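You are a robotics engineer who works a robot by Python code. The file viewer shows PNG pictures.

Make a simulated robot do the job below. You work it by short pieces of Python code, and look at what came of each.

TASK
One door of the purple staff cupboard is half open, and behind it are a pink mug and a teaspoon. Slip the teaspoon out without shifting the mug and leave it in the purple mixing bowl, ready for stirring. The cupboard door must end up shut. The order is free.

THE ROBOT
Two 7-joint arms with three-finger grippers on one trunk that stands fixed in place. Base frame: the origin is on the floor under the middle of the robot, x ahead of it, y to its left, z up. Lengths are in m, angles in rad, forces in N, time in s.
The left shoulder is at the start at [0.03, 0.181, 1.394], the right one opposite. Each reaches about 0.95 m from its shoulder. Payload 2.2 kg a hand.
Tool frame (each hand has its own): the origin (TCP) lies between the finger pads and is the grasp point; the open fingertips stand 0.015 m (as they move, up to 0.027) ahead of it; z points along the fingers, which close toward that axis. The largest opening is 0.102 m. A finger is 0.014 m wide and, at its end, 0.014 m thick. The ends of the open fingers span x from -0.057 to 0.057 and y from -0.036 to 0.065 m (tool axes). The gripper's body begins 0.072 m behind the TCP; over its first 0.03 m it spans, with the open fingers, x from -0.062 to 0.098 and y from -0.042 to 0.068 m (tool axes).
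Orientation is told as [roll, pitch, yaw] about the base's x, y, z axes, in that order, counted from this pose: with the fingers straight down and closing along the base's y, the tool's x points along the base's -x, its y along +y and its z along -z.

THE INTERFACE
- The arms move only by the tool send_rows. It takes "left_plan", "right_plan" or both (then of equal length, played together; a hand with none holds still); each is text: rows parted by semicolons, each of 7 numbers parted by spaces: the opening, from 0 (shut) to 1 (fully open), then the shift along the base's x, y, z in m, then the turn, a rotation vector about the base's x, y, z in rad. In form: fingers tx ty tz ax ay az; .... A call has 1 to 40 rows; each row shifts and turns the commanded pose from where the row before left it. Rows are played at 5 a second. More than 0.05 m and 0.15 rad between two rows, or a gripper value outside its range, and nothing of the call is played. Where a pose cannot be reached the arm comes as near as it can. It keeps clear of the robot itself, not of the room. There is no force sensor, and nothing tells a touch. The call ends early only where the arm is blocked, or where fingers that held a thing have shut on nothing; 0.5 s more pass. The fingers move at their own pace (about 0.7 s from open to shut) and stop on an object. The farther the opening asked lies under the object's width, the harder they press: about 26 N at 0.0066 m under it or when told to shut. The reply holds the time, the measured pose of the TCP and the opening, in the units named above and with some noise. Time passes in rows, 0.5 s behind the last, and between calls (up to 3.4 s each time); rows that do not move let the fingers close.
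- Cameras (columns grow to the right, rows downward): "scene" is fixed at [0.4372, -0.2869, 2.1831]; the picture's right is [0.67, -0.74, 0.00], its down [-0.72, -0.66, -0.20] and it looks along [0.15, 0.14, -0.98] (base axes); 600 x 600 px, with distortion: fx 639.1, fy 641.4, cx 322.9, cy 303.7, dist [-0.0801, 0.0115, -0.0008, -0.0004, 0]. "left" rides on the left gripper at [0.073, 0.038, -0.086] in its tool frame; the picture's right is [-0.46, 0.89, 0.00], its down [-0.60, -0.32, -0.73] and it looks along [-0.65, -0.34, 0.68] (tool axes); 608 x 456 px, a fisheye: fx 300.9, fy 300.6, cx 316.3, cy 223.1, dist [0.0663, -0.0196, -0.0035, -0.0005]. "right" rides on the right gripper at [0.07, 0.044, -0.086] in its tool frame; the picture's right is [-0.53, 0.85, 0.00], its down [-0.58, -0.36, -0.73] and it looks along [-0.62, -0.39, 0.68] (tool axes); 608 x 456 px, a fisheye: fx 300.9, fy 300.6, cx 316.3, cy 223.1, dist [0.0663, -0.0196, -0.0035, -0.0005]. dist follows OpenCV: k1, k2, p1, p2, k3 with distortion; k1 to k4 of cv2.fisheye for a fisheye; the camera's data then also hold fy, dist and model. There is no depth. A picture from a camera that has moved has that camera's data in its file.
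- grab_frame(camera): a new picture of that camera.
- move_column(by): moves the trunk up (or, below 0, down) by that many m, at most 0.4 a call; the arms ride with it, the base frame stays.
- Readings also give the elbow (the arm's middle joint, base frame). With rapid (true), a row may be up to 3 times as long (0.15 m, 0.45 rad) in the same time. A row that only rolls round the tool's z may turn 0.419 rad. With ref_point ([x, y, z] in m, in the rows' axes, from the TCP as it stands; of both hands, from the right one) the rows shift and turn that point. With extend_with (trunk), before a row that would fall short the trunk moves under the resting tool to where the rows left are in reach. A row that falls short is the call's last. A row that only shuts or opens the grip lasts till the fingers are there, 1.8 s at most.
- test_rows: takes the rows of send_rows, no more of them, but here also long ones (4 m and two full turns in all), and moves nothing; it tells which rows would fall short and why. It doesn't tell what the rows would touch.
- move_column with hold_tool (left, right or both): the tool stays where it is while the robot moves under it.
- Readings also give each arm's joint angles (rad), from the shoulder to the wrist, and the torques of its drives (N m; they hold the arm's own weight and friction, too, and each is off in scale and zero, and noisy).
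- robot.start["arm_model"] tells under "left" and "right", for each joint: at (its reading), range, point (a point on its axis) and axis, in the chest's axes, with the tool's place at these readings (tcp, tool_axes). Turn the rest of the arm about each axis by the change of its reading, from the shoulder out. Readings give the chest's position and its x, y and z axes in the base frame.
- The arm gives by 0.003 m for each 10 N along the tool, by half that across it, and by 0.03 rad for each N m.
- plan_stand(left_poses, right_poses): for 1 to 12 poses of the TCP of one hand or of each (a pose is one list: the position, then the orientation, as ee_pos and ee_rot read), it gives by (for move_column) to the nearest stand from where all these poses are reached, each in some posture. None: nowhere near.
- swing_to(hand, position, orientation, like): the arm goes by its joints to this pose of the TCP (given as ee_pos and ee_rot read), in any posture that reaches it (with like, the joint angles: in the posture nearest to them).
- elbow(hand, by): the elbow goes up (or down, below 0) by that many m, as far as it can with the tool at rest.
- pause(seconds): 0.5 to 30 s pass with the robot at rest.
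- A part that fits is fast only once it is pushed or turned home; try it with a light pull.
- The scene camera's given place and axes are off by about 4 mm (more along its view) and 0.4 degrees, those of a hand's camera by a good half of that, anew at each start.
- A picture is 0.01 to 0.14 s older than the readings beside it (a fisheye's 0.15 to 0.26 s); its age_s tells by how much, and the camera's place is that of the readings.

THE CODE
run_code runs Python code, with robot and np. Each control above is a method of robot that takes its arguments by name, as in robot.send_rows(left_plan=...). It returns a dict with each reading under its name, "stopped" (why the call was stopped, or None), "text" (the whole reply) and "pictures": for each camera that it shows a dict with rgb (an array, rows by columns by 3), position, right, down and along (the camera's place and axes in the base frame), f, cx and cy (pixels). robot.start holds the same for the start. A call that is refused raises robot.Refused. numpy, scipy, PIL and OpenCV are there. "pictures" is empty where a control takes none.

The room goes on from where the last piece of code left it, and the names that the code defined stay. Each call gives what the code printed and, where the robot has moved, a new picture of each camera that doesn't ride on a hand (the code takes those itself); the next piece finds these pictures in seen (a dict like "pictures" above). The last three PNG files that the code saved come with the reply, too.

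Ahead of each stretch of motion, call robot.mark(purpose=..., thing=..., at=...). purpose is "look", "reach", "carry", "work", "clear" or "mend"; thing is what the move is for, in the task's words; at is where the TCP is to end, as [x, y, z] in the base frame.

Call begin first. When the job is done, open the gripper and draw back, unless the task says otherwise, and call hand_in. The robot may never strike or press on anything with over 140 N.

Request:
begin()

```text
The code runs in /workdir/runs/start0.
clock: 0.0
left_ee_pos: [0.4196, -0.0264, 1.5853]
left_ee_rot: [0.0, 0.002, 0.0]
left_gripper_width: 0.1002
left_joint angles: [-0.719, 0.347, 0.007, 1.361, -0.262, 1.658, 0.726]
left_joint torques: [-4.63, -12.9, -10.91, -9.21, -0.04, 0.03, 0.03]
left_elbow: [0.1534, 0.1959, 1.7481]
right_ee_pos: [0.3749, -0.4314, 1.6131]
right_ee_rot: [0.002, 0.0, -0.001]
right_gripper_width: 0.0995
right_joint angles: [0.227, 0.105, -0.258, 1.447, -0.347, 1.754, -0.305]
right_joint torques: [-3.31, -11.0, -9.11, -7.8, -0.02, -0.03, -0.1]
right_elbow: [0.0554, -0.3178, 1.7466]
trunk travel left (down, up): [-0.478, 0.062]
chest position: [0.0037, -0.0013, 1.3922]
chest axes: [[1.0, 0.0, -0.0022], [0.0, 1.0, 0.0013], [0.0022, -0.0013, 1.0]]
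at 0 s; pictures: scene
```

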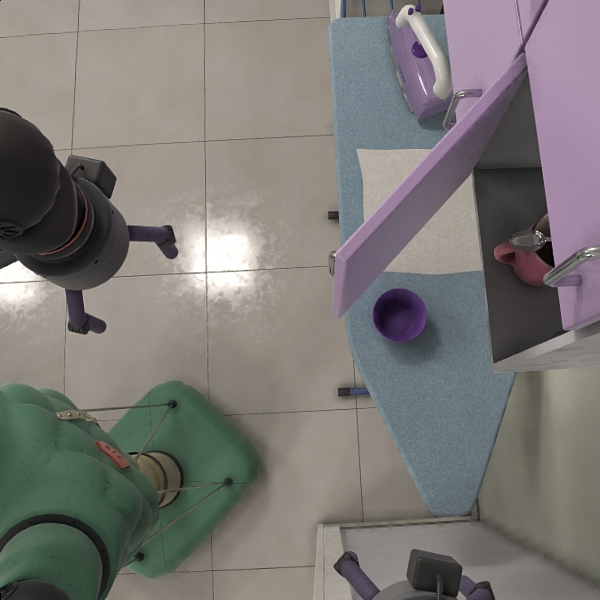

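```python
import json, cv2
from PIL import Image
print(robot.start.keys())
print(robot.start['arm_model'])
P={}
for c in ['scene','left','right']:
    r=robot.grab_frame(camera=c)
    p=r['pictures'][c]; P[c]=p
    print(c,{k:v for k,v in p.items() if k!='rgb'})
    im=Image.fromarray(p['rgb'])
    im=im.resize((im.width*2,im.height*2),Image.LANCZOS); im.save(f'{c}0.png')
print(r['text'])
```

```text
dict_keys(['stopped', 'text', 'clock', 'left_ee_pos', 'left_ee_rot', 'left_gripper_width', 'left_joint angles', 'left_joint torques', 'left_elbow', 'right_ee_pos', 'right_ee_rot', 'right_gripper_width', 'right_joint angles', 'right_joint torques', 'right_elbow', 'trunk travel left (down, up)', 'chest position', 'chest axes', 'pictures', 'arm_model'])
{'left': {'at': [-0.71873, 0.3475, 0.00628, 1.36101, -0.26267, 1.65841, 0.72606], 'range': [[-2.25147, 2.25147], [-1.46608, 2.05949], [-0.45379, 1.65806], [0.03491, 2.56563], [-2.86234, 2.86234], [-2.00713, 2.00713], [-3.00197, 3.00197]], 'point': [[0.0273, 0.1254, -0.1561], [0.0269, 0.183, 0.0012], [0.0745, 0.2042, 0.181], [0.1498, 0.1979, 0.3564], [0.2362, 0.1344, 0.4031], [0.4112, -0.021, 0.4245], [0.4114, -0.0211, 0.3545]], 'axis': [[-0.0021, 0.3441, 0.9389], [0.659, 0.7067, -0.2575], [0.659, 0.7067, -0.2575], [0.659, 0.7067, -0.2575], [-0.7447, 0.6612, -0.0911], [0.6639, 0.7478, 0.001], [-0.0034, 0.0016, 1.0]], 'slides': [False, False, False, False, False, False, False], 'tcp': [0.412, -0.0214, 0.196], 'tool_axes': [[-1.0, 0.0, -0.0034], [0.0, 1.0, -0.0016], [0.0034, -0.0016, -1.0]]}, 'right': {'at': [0.22637, 0.10507, -0.25848, 1.44688, -0.34645, 1.75353, -0.30631], 'range': [[-2.25147, 2.25147], [-1.46608, 2.05949], [-0.45379, 1.65806], [0.03491, 2.56563], [-2.86234, 2.86234], [-2.00713, 2.00713], [-3.00197, 3.00197]], 'point':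 [[0.0273, -0.1222, -0.1558], [0.0269, -0.1794, 0.0016], [0.0457, -0.2472, 0.1751], [0.054, -0.3143, 0.3538], [0.1474, -0.3574, 0.4095], [0.3676, -0.427, 0.4531], [0.3678, -0.4271, 0.3831]], 'axis': [[0.0021, 0.3417, -0.9398], [0.2237, 0.9158, 0.3335], [0.2237, 0.9158, 0.3335], [0.2237, 0.9158, 0.3335], [0.9369, -0.2964, 0.1855], [0.3017, 0.9534, -0.0003], [0.0035, -0.0014, -1.0]], 'slides': [False, False, False, False, False, False, False], 'tcp': [0.3684, -0.4273, 0.2246], 'tool_axes': [[-1.0, 0.0002, -0.0035], [0.0002, 1.0, -0.0014], [0.0035, -0.0014, -1.0]]}}
scene {'position': array([ 0.4372, -0.2869,  2.1831]), 'right': array([ 0.6732, -0.7395,  0.    ]), 'down': array([-0.7241, -0.6592, -0.2029]), 'along': array([ 0.15  ,  0.1366, -0.9792]), 'f': 639.1, 'cx': 322.9, 'cy': 303.7, 'fy': 641.4, 'dist': array([-0.0801,  0.0115, -0.0008, -0.0004,  0.    ]), 'model': 'radial', 'age_s': 0.127}
left {'position': array([0.3451, 0.0122, 1.671 ]), 'right': array([ 4.652e-01,  8.853e-01, -5.000e-04]), 'down': array([ 0.6048, -0.3173,  0.7304]), 'along': array([ 0.6464, -0.3402, -0.683 ]), 'f': 300.9, 'cx': 316.3, 'cy': 223.1, 'fy': 300.6, 'dist': array([ 0.0663, -0.0196, -0.0035, -0.0005]), 'model': 'fisheye', 'age_s': 0.172}
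right {'position': array([ 0.3057, -0.3892,  1.6989]), 'right': array([0.5344, 0.8452, 0.0015]), 'down': array([ 0.5766, -0.3659,  0.7304]), 'along': array([ 0.618 , -0.3896, -0.6829]), 'f': 300.9, 'cx': 316.3, 'cy': 223.1, 'fy': 300.6, 'dist': array([ 0.0663, -0.0196, -0.0035, -0.0005]), 'model': 'fisheye', 'age_s': 0.232}
taken
at 0 s; pictures: scene0.png, left0.png, right0.png
```

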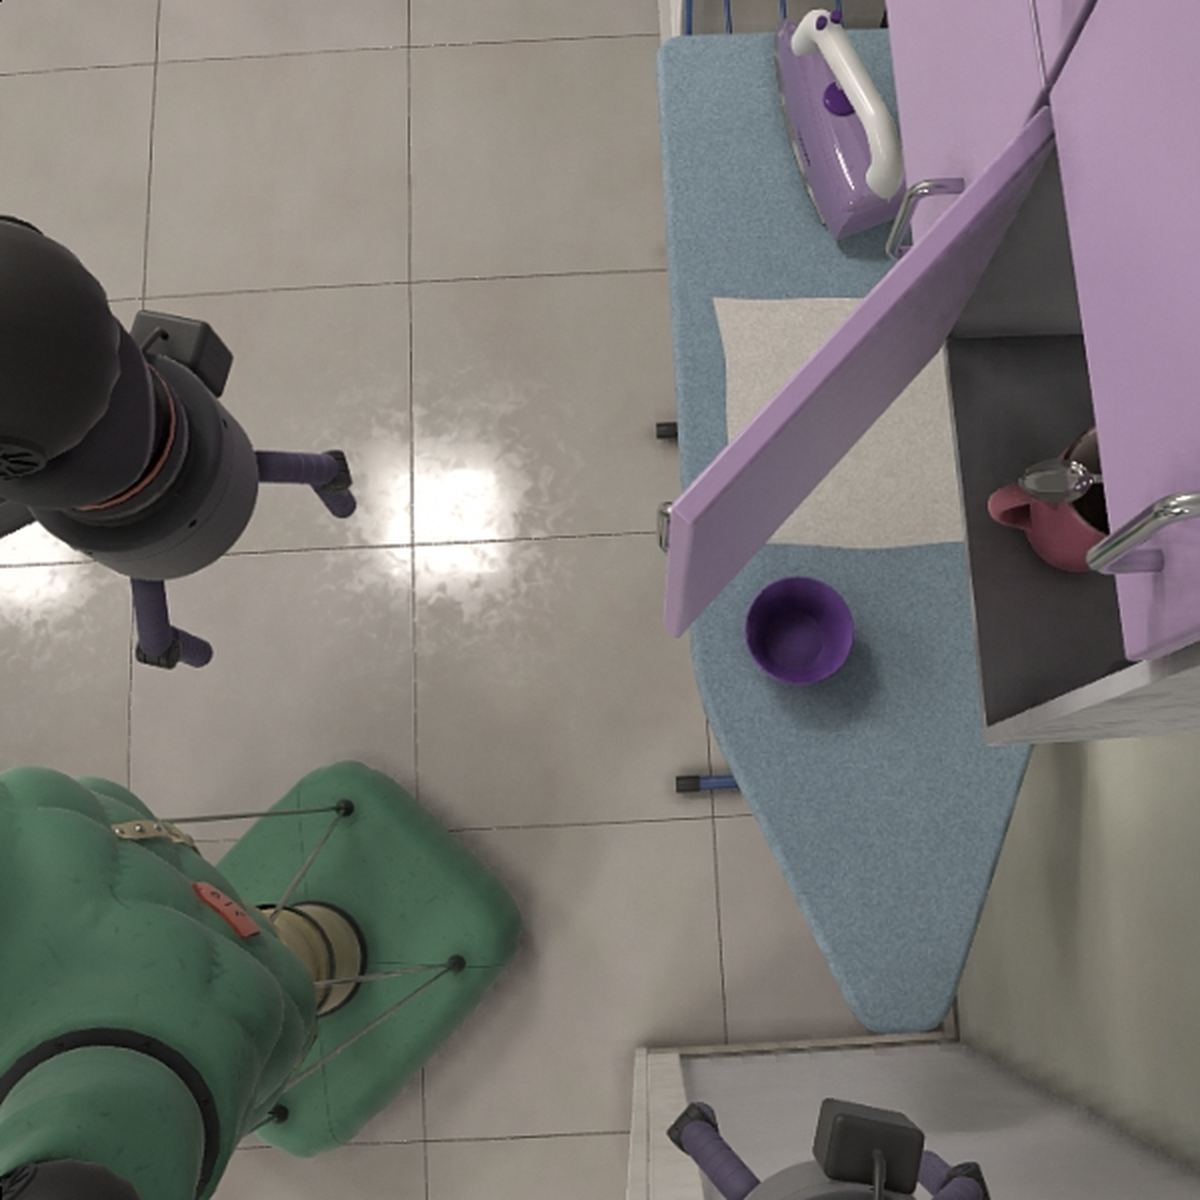

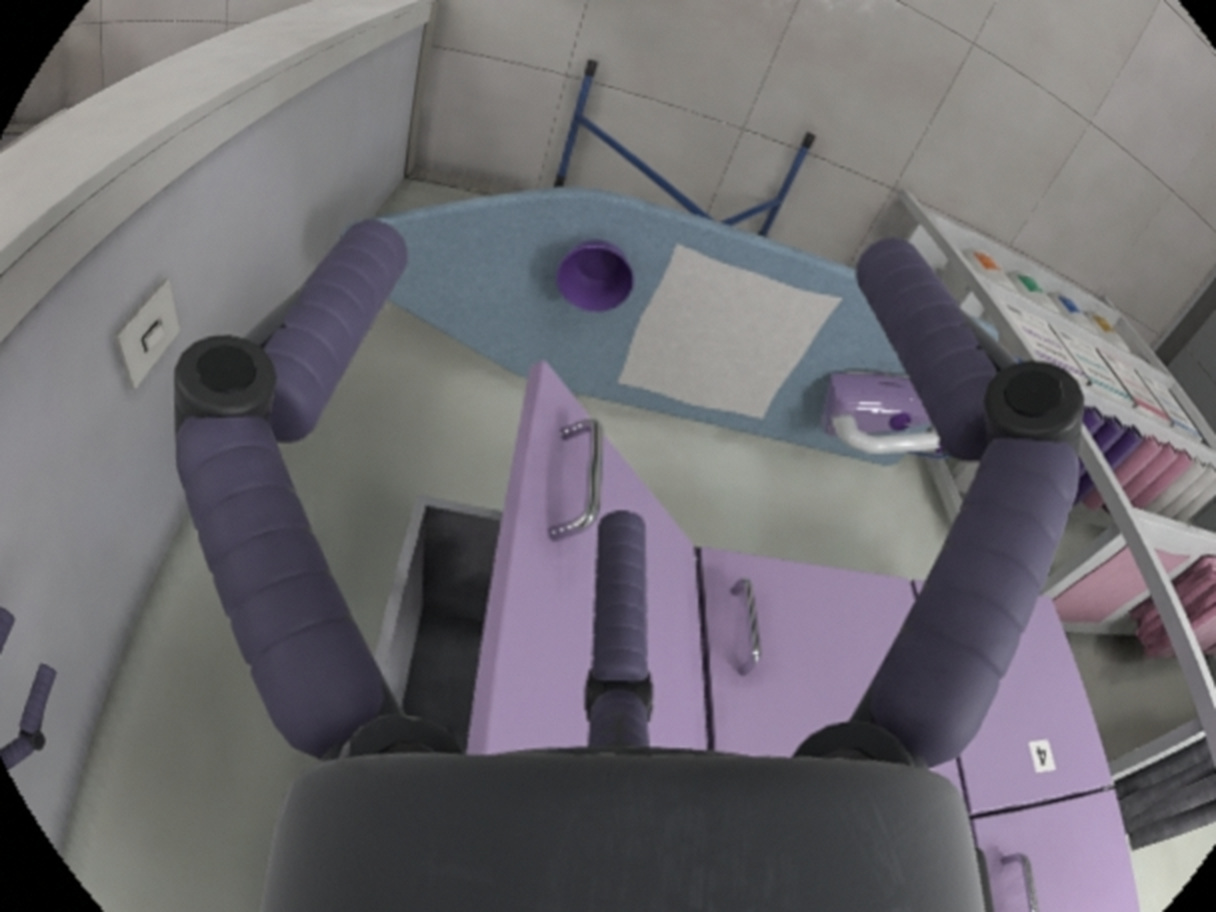

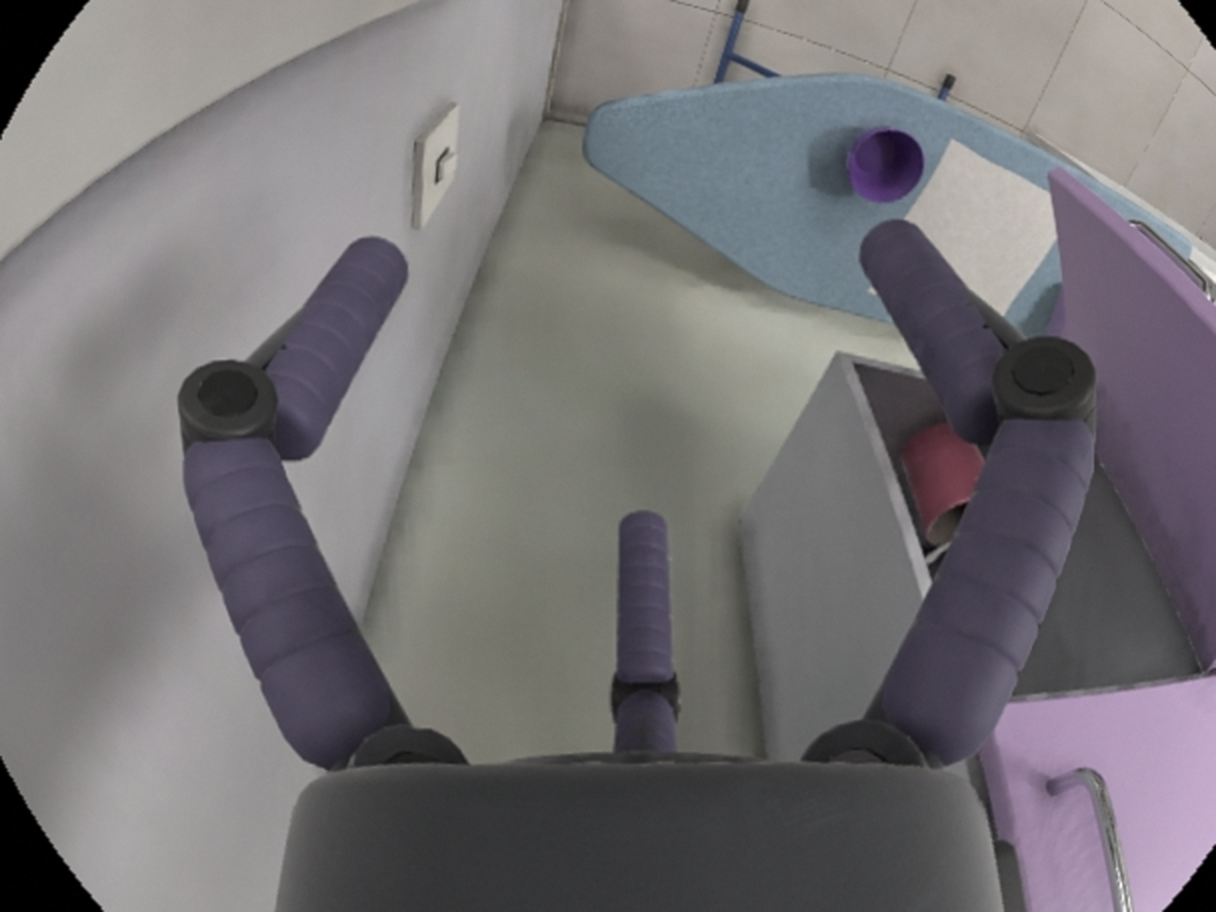

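```python
from scipy.spatial.transform import Rotation as R
from PIL import ImageDraw
def Kof(p): return np.array([[p['f'],0,p['cx']],[0,p['fy'],p['cy']],[0,0,1.]])
def Rof(p): return np.stack([p['right'],p['down'],p['along']],1)
def ray(p,uv):
    a=np.array(uv,float).reshape(1,1,2)
    if p['model']=='fisheye':
        x=(uv[0]-p['cx'])/p['f']; y=(uv[1]-p['cy'])/p['fy']; td=np.hypot(x,y); k=p['dist']; t=td
        for i in range(30):
            t=td/(1+k[0]*t**2+k[1]*t**4+k[2]*t**6+k[3]*t**8)
        d=np.array([x/td*np.sin(t),y/td*np.sin(t),np.cos(t)])
    else:
        n=cv2.undistortPoints(a,Kof(p),np.array(p['dist'])).ravel(); d=np.array([n[0],n[1],1])
    d=Rof(p)@d; return np.array(p['position']),d/np.linalg.norm(d)
def proj(p,X):
    X=np.atleast_2d(np.array(X,float)); c=(X-p['position'])@Rof(p)
    if p['model']=='fisheye':
        r=np.hypot(c[:,0],c[:,1]); t=np.arctan2(r,c[:,2]); k=p['dist']
        td=t*(1+k[0]*t**2+k[1]*t**4+k[2]*t**6+k[3]*t**8)
        return np.stack([p['f']*td*c[:,0]/r+p['cx'],p['fy']*td*c[:,1]/r+p['cy']],1)
    return cv2.projectPoints(c,np.zeros(3),np.zeros(3),Kof(p),np.array(p['dist']))[0].reshape(-1,2)
def tri(*obs):
    A=np.zeros((3,3));b=np.zeros(3);rs=[]
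    for p,uv in obs:
        o,d=ray(p,uv);M=np.eye(3)-np.outer(d,d);A+=M;b+=M@o;rs.append((o,M))
    X=np.linalg.solve(A,b)
    return X,[round(float(np.linalg.norm(M@(X-o))),4) for o,M in rs]
def onz(p,uv,z):
    o,d=ray(p,uv); return o+d*(z-o[2])/d[2]
def crop(p,box,s,name,gamma=1.0,pts=None,step=10):
    a=p['rgb'].astype(float)/255
    a=(a**gamma*255).astype(np.uint8)
    im=Image.fromarray(a).crop(box); im=im.resize((im.width*s,im.height*s),Image.BICUBIC)
    d=ImageDraw.Draw(im)
    for x in range((box[0]//step+1)*step,box[2],step):
        X=(x-box[0]+.5)*s; d.line([X,0,X,8],fill='yellow'); d.text((X-8,9),str(x),fill='yellow')
    for y in range((box[1]//step+1)*step,box[3],step):
        Y=(y-box[1]+.5)*s; d.line([0,Y,8,Y],fill='yellow'); d.text((10,Y-5),str(y),fill='yellow')
    if pts is not None:
        for q in pts:
            X=(q[0]-box[0]+.5)*s;Y=(q[1]-box[1]+.5)*s; d.ellipse([X-2,Y-2,X+2,Y+2],fill='lime')
    im.save(name)
def avg(c,n=6):
    ps=[robot.grab_frame(camera=c)['pictures'][c] for i in range(n)]
    p=dict(ps[-1]); p['rgb']=np.mean([q['rgb'].astype(float) for q in ps],0).round().astype(np.uint8)
    for k in ['position','right','down','along']: p[k]=np.mean([q[k] for q in ps],0)
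    return p
np.set_printoptions(precision=4,suppress=True)
P={c:avg(c) for c in ['scene','left','right']}
crop(P['scene'],(460,150,600,390),5,'a.png',0.7)
crop(P['scene'],(485,205,565,295),12,'b.png',0.7)
crop(P['right'],(400,60,608,400),4,'c.png',0.7,step=20)
print(robot.grab_frame(camera='scene')['text'])
```

```text
taken
at 0 s; pictures: a.png, b.png, c.png
```

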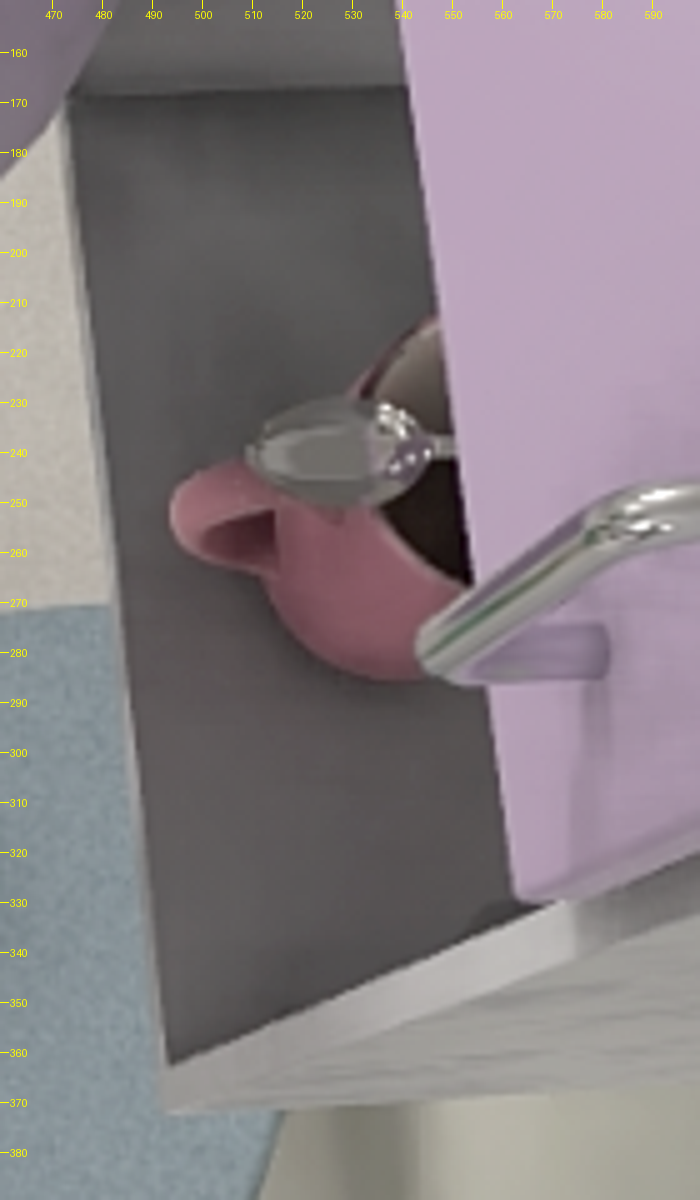

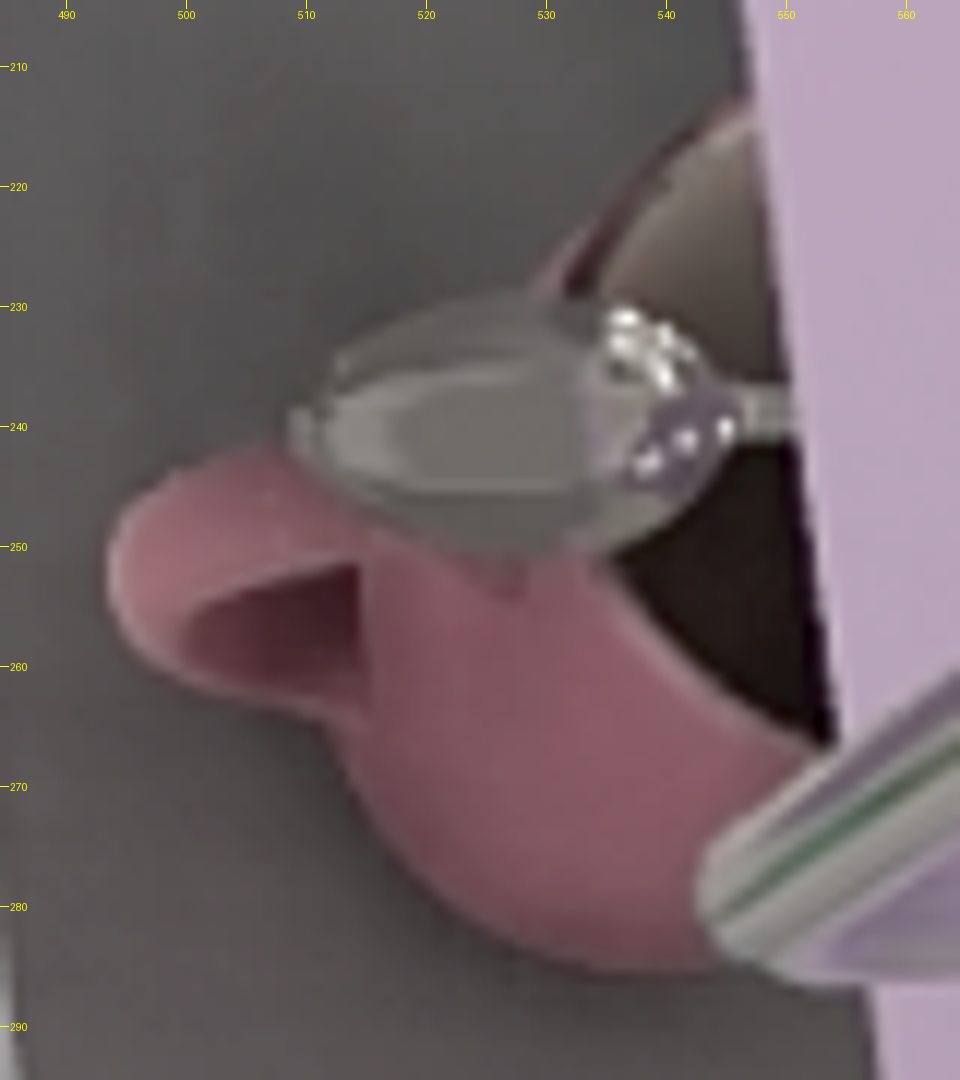

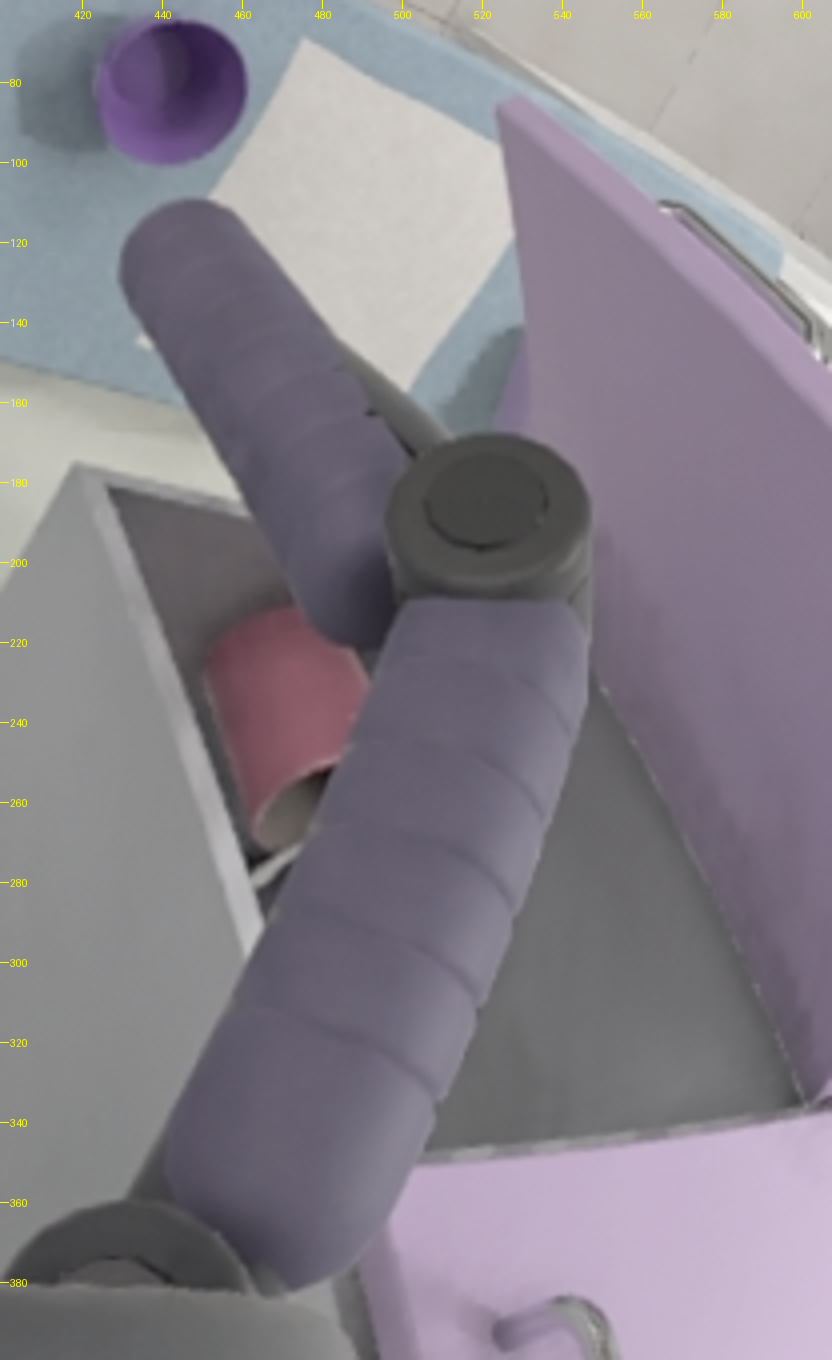

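```python
crop(P['left'],(180,100,400,380),5,'a.png',0.7,step=10)
crop(P['scene'],(320,30,560,350),4,'b.png',0.7,step=20)
crop(P['right'],(360,160,608,456),4,'c.png',0.7,step=20)
```

```text
at 0 s; pictures: a.png, b.png, c.png
```

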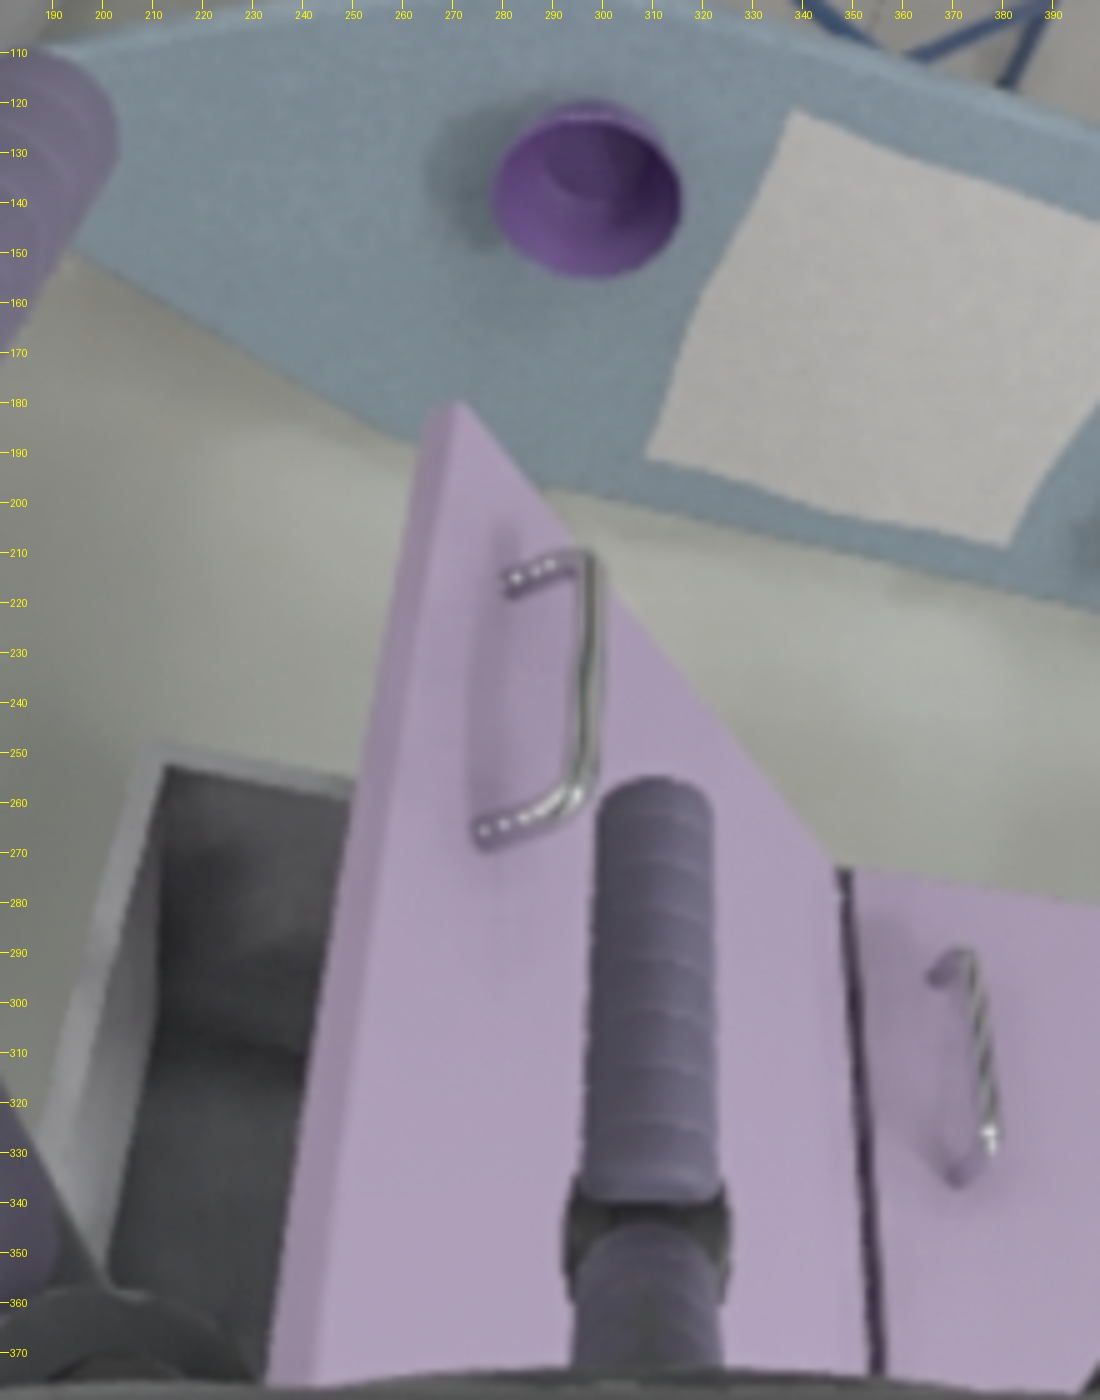

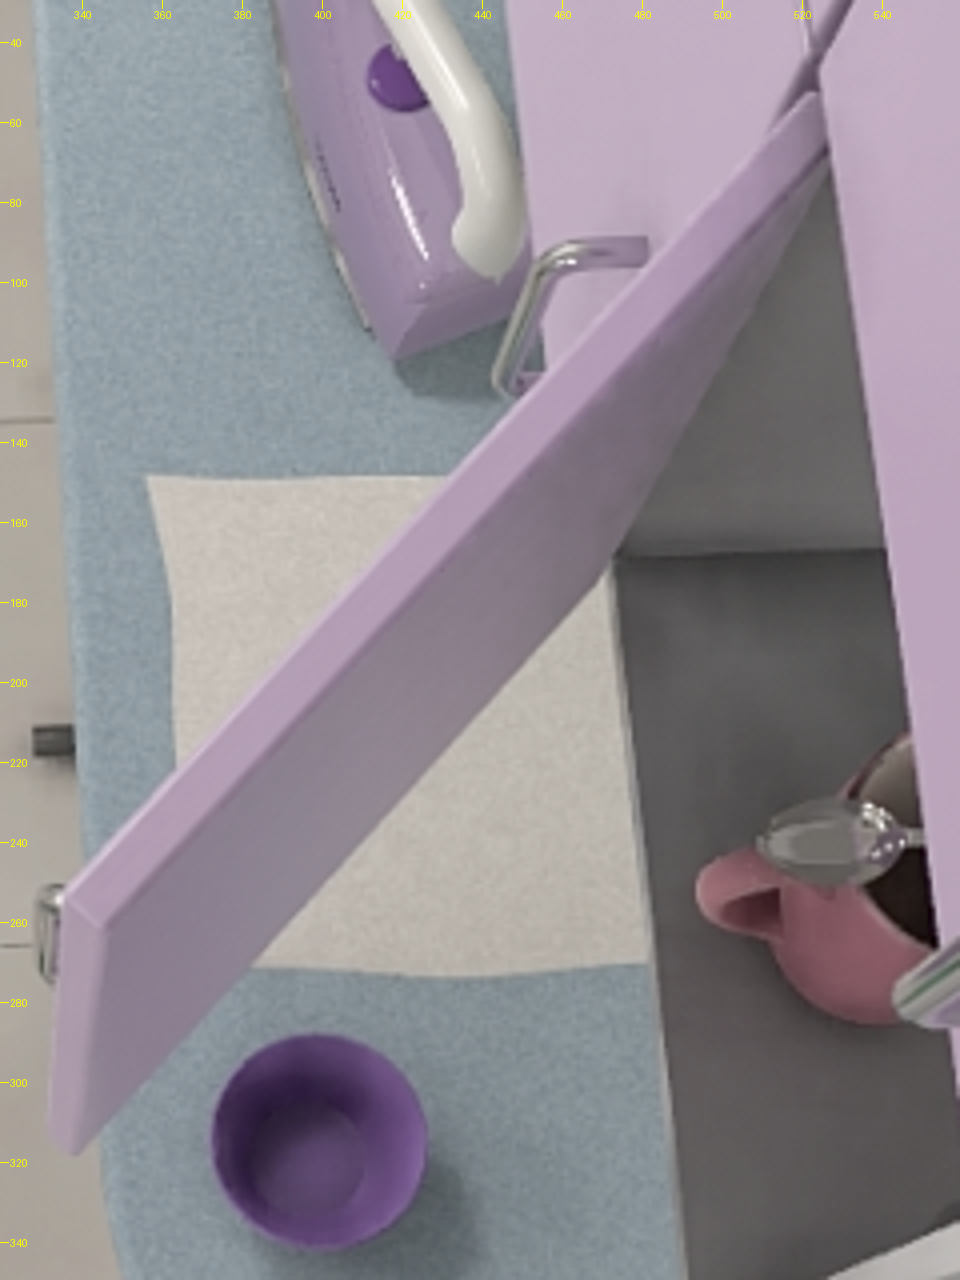

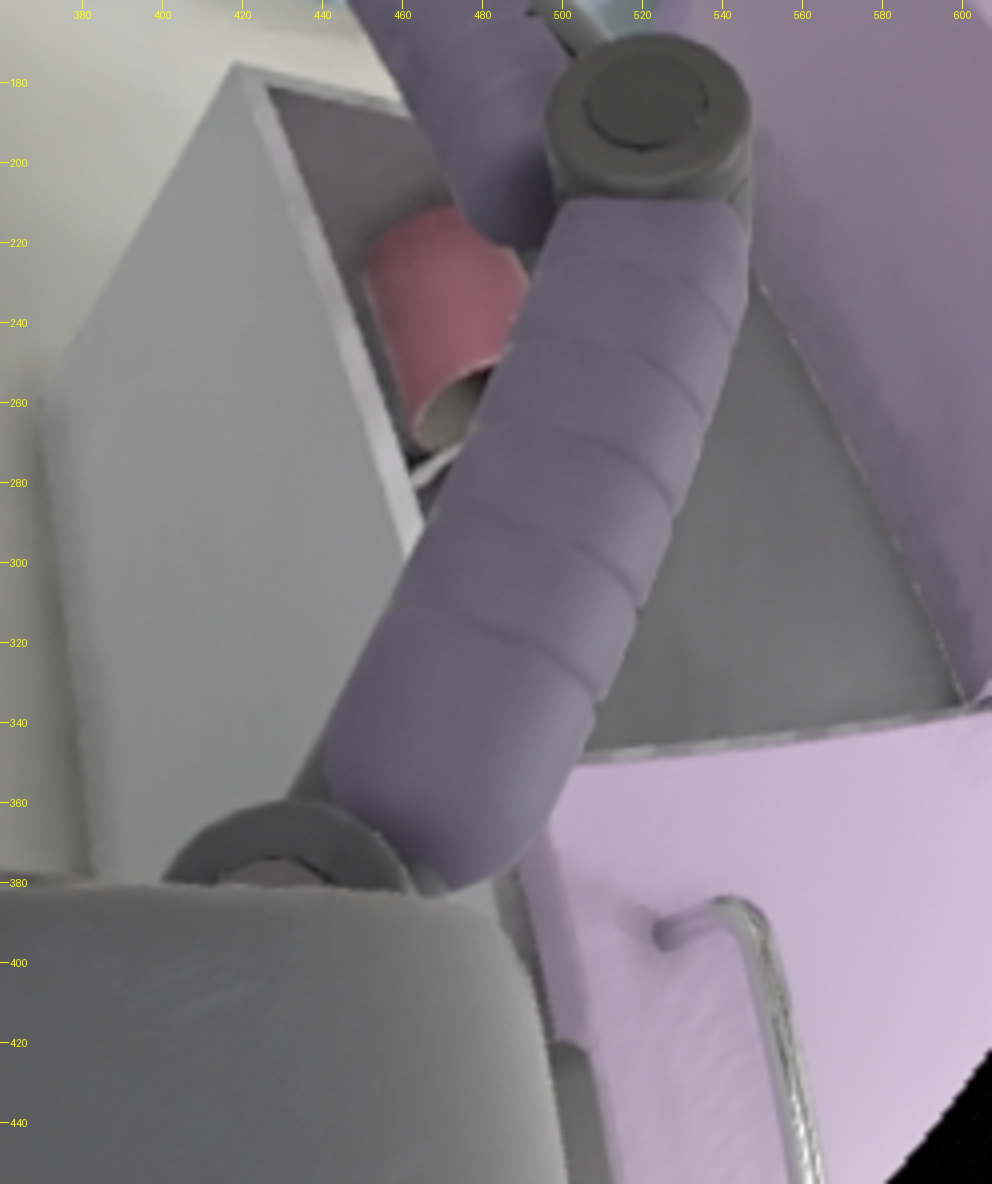

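```python
S,L,Rr=P['scene'],P['left'],P['right']
pts={
'floor_front_right_in':[(S,(492.7,362.5)),(L,(212,252.5)),(Rr,(426.5,181.5))],
'front_right_out_bot':[(S,(492,372)),(L,(208,247.5)),(Rr,(418.5,175))],
'door_free_bot_out':[(S,(332,313.5)),(L,(271.5,179.5)),(Rr,(529.5,83))],
'door_free_bot_in':[(S,(338,318.5)),(L,(265.5,182)),(Rr,(523.5,86))],
'bowl_rim_c':[(S,(399.5,314.5)),(L,(297,139)),(Rr,(442.7,82.5))],
'cloth1':[(L,(338,121)),(Rr,(475.5,69))],
'cloth2':[(S,(356,148.5)),(L,(420.5,148.5))],
'hinge_top':[(S,(526,66)),(Rr,(602,335))],
'uphandle_base':[(S,(580,279.5)),(Rr,(525,393))],
'nexthandle_top':[(S,(481,91.5)),(L,(370.5,335))],
'foot1':[(S,(338,392)),(L,(296,30.5))],
'foot2':[(S,(328,215)),(L,(405,66.5)),(Rr,(475,37))],
}
X={}
for k,v in pts.items():
    X[k],e=tri(*v); print(k,X[k],e)
zf=X['floor_front_right_in'][2]
print(onz(S,(473.5,169),zf),onz(S,(492.7,362.5),zf),onz(S,(540,167),zf))
```

```text
floor_front_right_in [ 0.6661 -0.3949  1.3126] [0.0017, 0.0021, 0.0018]
front_right_out_bot [ 0.6583 -0.4037  1.3002] [0.0014, 0.001, 0.0005]
door_free_bot_out [ 0.57   -0.1842  1.3083] [0.0008, 0.0009, 0.0016]
door_free_bot_in [ 0.5703 -0.1953  1.3082] [0.001, 0.0014, 0.002]
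bowl_rim_c [ 0.7149 -0.2424  0.9292] [0.0026, 0.0019, 0.0012]
cloth1 [ 0.7439 -0.1257  0.8768] [0.0023, 0.0023]
cloth2 [0.9414 0.0728 0.8811] [0.0021, 0.0021]
hinge_top [ 0.8487 -0.1967  1.606 ] [0.0033, 0.0033]
uphandle_base [ 0.679  -0.3625  1.6639] [0.0009, 0.0009]
nexthandle_top [ 0.8869 -0.151   1.4504] [0.0027, 0.0027]
foot1 [ 0.5776 -0.227   0.039 ] [0.0002, 0.0002]
foot2 [1.0225 0.2157 0.0046] [0.0056, 0.0029, 0.003]
[ 0.8678 -0.1935  1.3126] [ 0.6668 -0.3934  1.3126] [ 0.9378 -0.2643  1.3126]
at 0 s; pictures: none, as the robot has not moved
```

```python
ang=np.radians(-45.15)
D=np.array([np.cos(ang),np.sin(ang),0]); Sd=np.array([-np.sin(ang),np.cos(ang),0]); Z=np.array([0,0,1.])
O=np.array([0.6665,-0.394,0])
def toC(X): X=np.array(X)-O; return np.stack([X@D,X@Sd,X@Z],-1)
def fromC(c): c=np.array(c,float); return O+c[...,0:1]*D+c[...,1:2]*Sd+c[...,2:3]*Z
for k in X: print(k,toC(X[k]))
for z in [1.39,1.40,1.41,1.42,1.43]:
    a=onz(S,(509,240),z); b=onz(S,(546,239),z)
    print(z,a,toC(a),toC(b),proj(Rr,[a,b,b+(b-a)*1.5]).round(1).tolist())
print('shoulderR',toC([0.03,-0.181,1.394]),'L',toC([0.03,0.181,1.394]), 'tcpR',toC(robot.start['right_ee_pos']),'tcpL',toC(robot.start['left_ee_pos']))
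from scipy.optimize import least_squares
def circ(c,r,z,n=360):
    t=np.linspace(0,2*np.pi,n); return np.stack([c[0]+r*np.cos(t),c[1]+r*np.sin(t),np.full(n,z)],1)
rimS=[(547,212.5),(540,217.5),(534,224),(531,229),(534,252),(539,259),(545,264),(552,268)]
botS=[(512,266),(516,273),(521,279),(528,283),(535,285),(542,285.5)]
rimR=[(462,267),(464,261),(470,255),(477,251),(484,249),(465,272)]
botR=[(450.5,226),(453,220),(459,215),(466,212),(472,211)]
def res(q):
    out=[]
    for p,pp,r,z in [(S,rimS,q[2],q[3]),(Rr,rimR,q[2],q[3]),(S,botS,q[4],zf),(Rr,botR,q[4],zf)]:
        c=proj(p,circ(q[:2],r,z,2000))
        for u in pp: out.append(np.min(np.linalg.norm(c-u,axis=1)))
    return out
f=least_squares(res,[0.8,-0.35,0.04,1.41,0.04],diff_step=1e-4); print(f.x,toC([*f.x[:2],f.x[3]]),np.round(f.fun,1))
mug=f.x
cc=np.vstack([circ(mug,mug[2],mug[3],40),circ(mug,mug[4],zf,40)])
crop(S,(485,195,600,295),9,'a.png',0.7,proj(S,cc))
crop(Rr,(430,195,530,295),9,'b.png',0.7,proj(Rr,cc))
```

```text
floor_front_right_in [ 0.0004 -0.001   1.3126]
front_right_out_bot [ 0.0011 -0.0126  1.3002]
door_free_bot_out [-0.2168  0.0796  1.3083]
door_free_bot_in [-0.2087  0.0719  1.3082]
bowl_rim_c [-0.0733  0.1413  0.9292]
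cloth1 [-0.1356  0.244   0.8768]
cloth2 [-0.1371  0.5241  0.8811]
hinge_top [-0.0114  0.2683  1.606 ]
uphandle_base [-0.0135  0.0311  1.6639]
nexthandle_top [-0.0169  0.3277  1.4504]
foot1 [-0.1811  0.0547  0.039 ]
foot2 [-0.1812  0.6824  0.0046]
1.39 [ 0.7846 -0.2989  1.39  ] [0.0158 0.1508 1.39  ] [0.0651 0.1502 1.39  ] [[504.7, 233.0], [488.7, 250.1], [466.9, 272.4]]
1.4 [ 0.7802 -0.2987  1.4   ] [0.0126 0.1478 1.4   ] [0.0613 0.1472 1.4   ] [[506.8, 235.9], [490.6, 252.9], [468.5, 275.1]]
1.41 [ 0.7758 -0.2986  1.41  ] [0.0094 0.1448 1.41  ] [0.0575 0.1442 1.41  ] [[508.9, 238.9], [492.5, 255.9], [470.1, 277.9]]
1.42 [ 0.7714 -0.2984  1.42  ] [0.0063 0.1418 1.42  ] [0.0537 0.1412 1.42  ] [[511.1, 242.0], [494.5, 258.9], [471.8, 280.8]]
1.43 [ 0.767  -0.2983  1.43  ] [0.0031 0.1388 1.43  ] [0.0499 0.1382 1.43  ] [[513.3, 245.2], [496.5, 262.0], [473.6, 283.7]]
shoulderR [-0.5999 -0.301   1.394 ] L [-0.8565 -0.0457  1.394 ] tcpR [-0.1791 -0.2331  1.6131] tcpL [-0.4347  0.0842  1.5853]
[ 0.8262 -0.3502  0.0416  1.4035  0.0405] [0.0816 0.1441 1.4035] [0.6 0.8 0.1 0.9 0.2 0.1 0.5 0.5 0.7 0.6 0.4 0.1 0.7 0.7 0.8 0.2 0.3 0.4
 1.  1.3 0.1 1.1 1.  0.6 0.1]
at 0 s; pictures: a.png, b.png
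```

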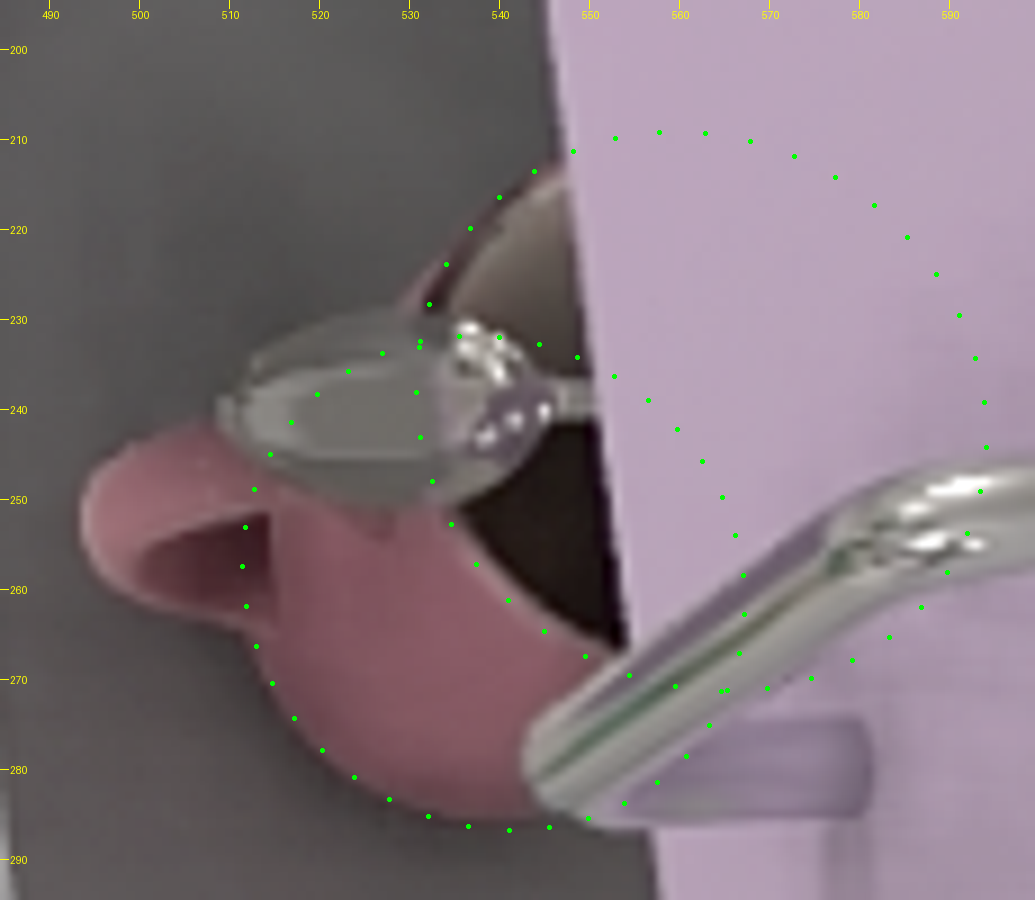

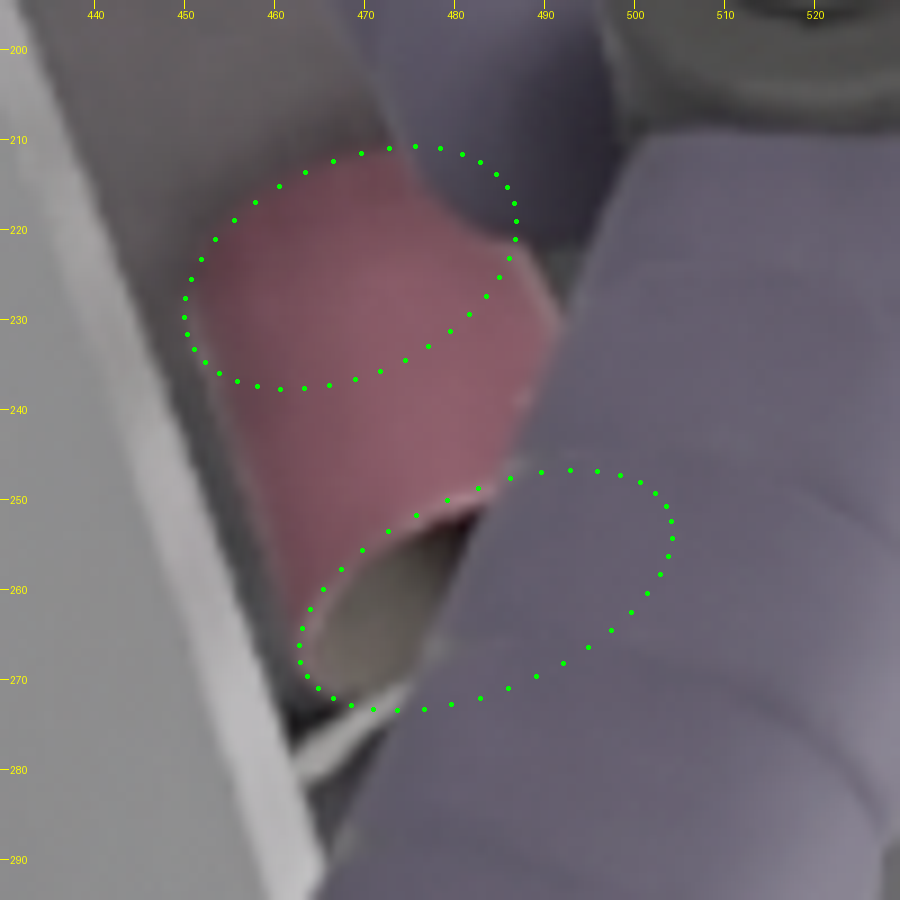

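```python
R0=np.diag([-1.,1,-1])
def rotM(e): return R.from_euler('xyz',e).as_matrix()@R0
def toE(M): return R.from_matrix(M@R0.T).as_euler('xyz')
st=robot.start
for uv in [(341,527),(480,519),(318,525)]: print('wall',onz(S,uv,0),toC(onz(S,uv,0)))
print('switch',toC(tri((L,(76,168)),(Rr,(222,82)))[0]))
print('door top free', onz(S,(335,254),1.606),onz(S,(345.5,262),1.606))
for z in [1.59,1.6,1.61,1.62]:
    print(z,'free in',onz(S,(345.5,262),z),'updoor',toC(onz(S,(562,328),z)),toC(onz(S,(524.5,48),z)),toC(onz(S,(541,167),z)))
def ond(p,uv,d):
    o,r=ray(p,uv); t=(d-(o-O)@D)/(r@D); return o+t*r
for uv in [(506,347.5),(540,345),(580,340)]: print('ceil',toC(ond(Rr,uv,0)))
for uv in [(504,351),(540,348.5),(580,342.5)]: print('updoor bottom',toC(ond(Rr,uv,-0.017)),toC(ond(Rr,uv,-0.001)))
ML=rotM(st['left_ee_rot']); pL=np.array(st['left_ee_pos'])
def tl(x): return pL+np.array(x)@ML.T
pp=[]
for a in [90,210,330]:
    for z in [0.008,-0.01,-0.03]:
        pp.append([0.057*np.cos(np.radians(a)),0.057*np.sin(np.radians(a)),z])
pp=np.array(pp)
cs=np.vstack([circ([0,0],0.042,-0.072,30),circ([0,0],0.042,-0.12,30),circ([0,0],0.042,-0.228,30)])
crop(S,(0,90,200,350),5,'a.png',0.6,proj(S,tl(np.vstack([pp,cs]))),step=20)
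crop(L,(0,0,608,456),2,'b.png',0.7,proj(L,tl(pp)),step=50)
crop(S,(320,520,520,600),6,'c.png',0.7,step=20)
```

```text
wall [ 0.2595 -0.5291  0.    ] [-0.1912 -0.3838  0.    ]
wall [ 0.5855 -0.8546  0.    ] [ 0.2694 -0.3823  0.    ]
wall [ 0.2134 -0.4689  0.    ] [-0.2664 -0.3741  0.    ]
switch [-0.0483 -0.3688  1.2022]
door top free [ 0.5683 -0.1829  1.606 ] [ 0.5692 -0.1953  1.606 ]
1.59 free in [ 0.5728 -0.1928  1.59  ] updoor [-0.006   0.0021  1.59  ] [-0.0072  0.3008  1.59  ] [-0.007   0.1656  1.59  ]
1.6 free in [ 0.5705 -0.1944  1.6   ] updoor [-0.0099  0.0006  1.6   ] [-0.0111  0.2942  1.6   ] [-0.0109  0.1614  1.6   ]
1.61 free in [ 0.5683 -0.1959  1.61  ] updoor [-0.0138 -0.0009  1.61  ] [-0.015   0.2877  1.61  ] [-0.0148  0.1571  1.61  ]
1.62 free in [ 0.566  -0.1975  1.62  ] updoor [-0.0177 -0.0024  1.62  ] [-0.0189  0.2812  1.62  ] [-0.0187  0.1528  1.62  ]
ceil [-0.      0.0342  1.6041]
ceil [-0.      0.1004  1.6049]
ceil [-0.      0.2049  1.6054]
updoor bottom [-0.017   0.0105  1.6143] [-0.001   0.028   1.6087]
updoor bottom [-0.017   0.0749  1.6156] [-0.001   0.0966  1.6101]
updoor bottom [-0.017   0.1722  1.6152] [-0.001   0.2004  1.6097]
at 0 s; pictures: a.png, b.png, c.png
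```

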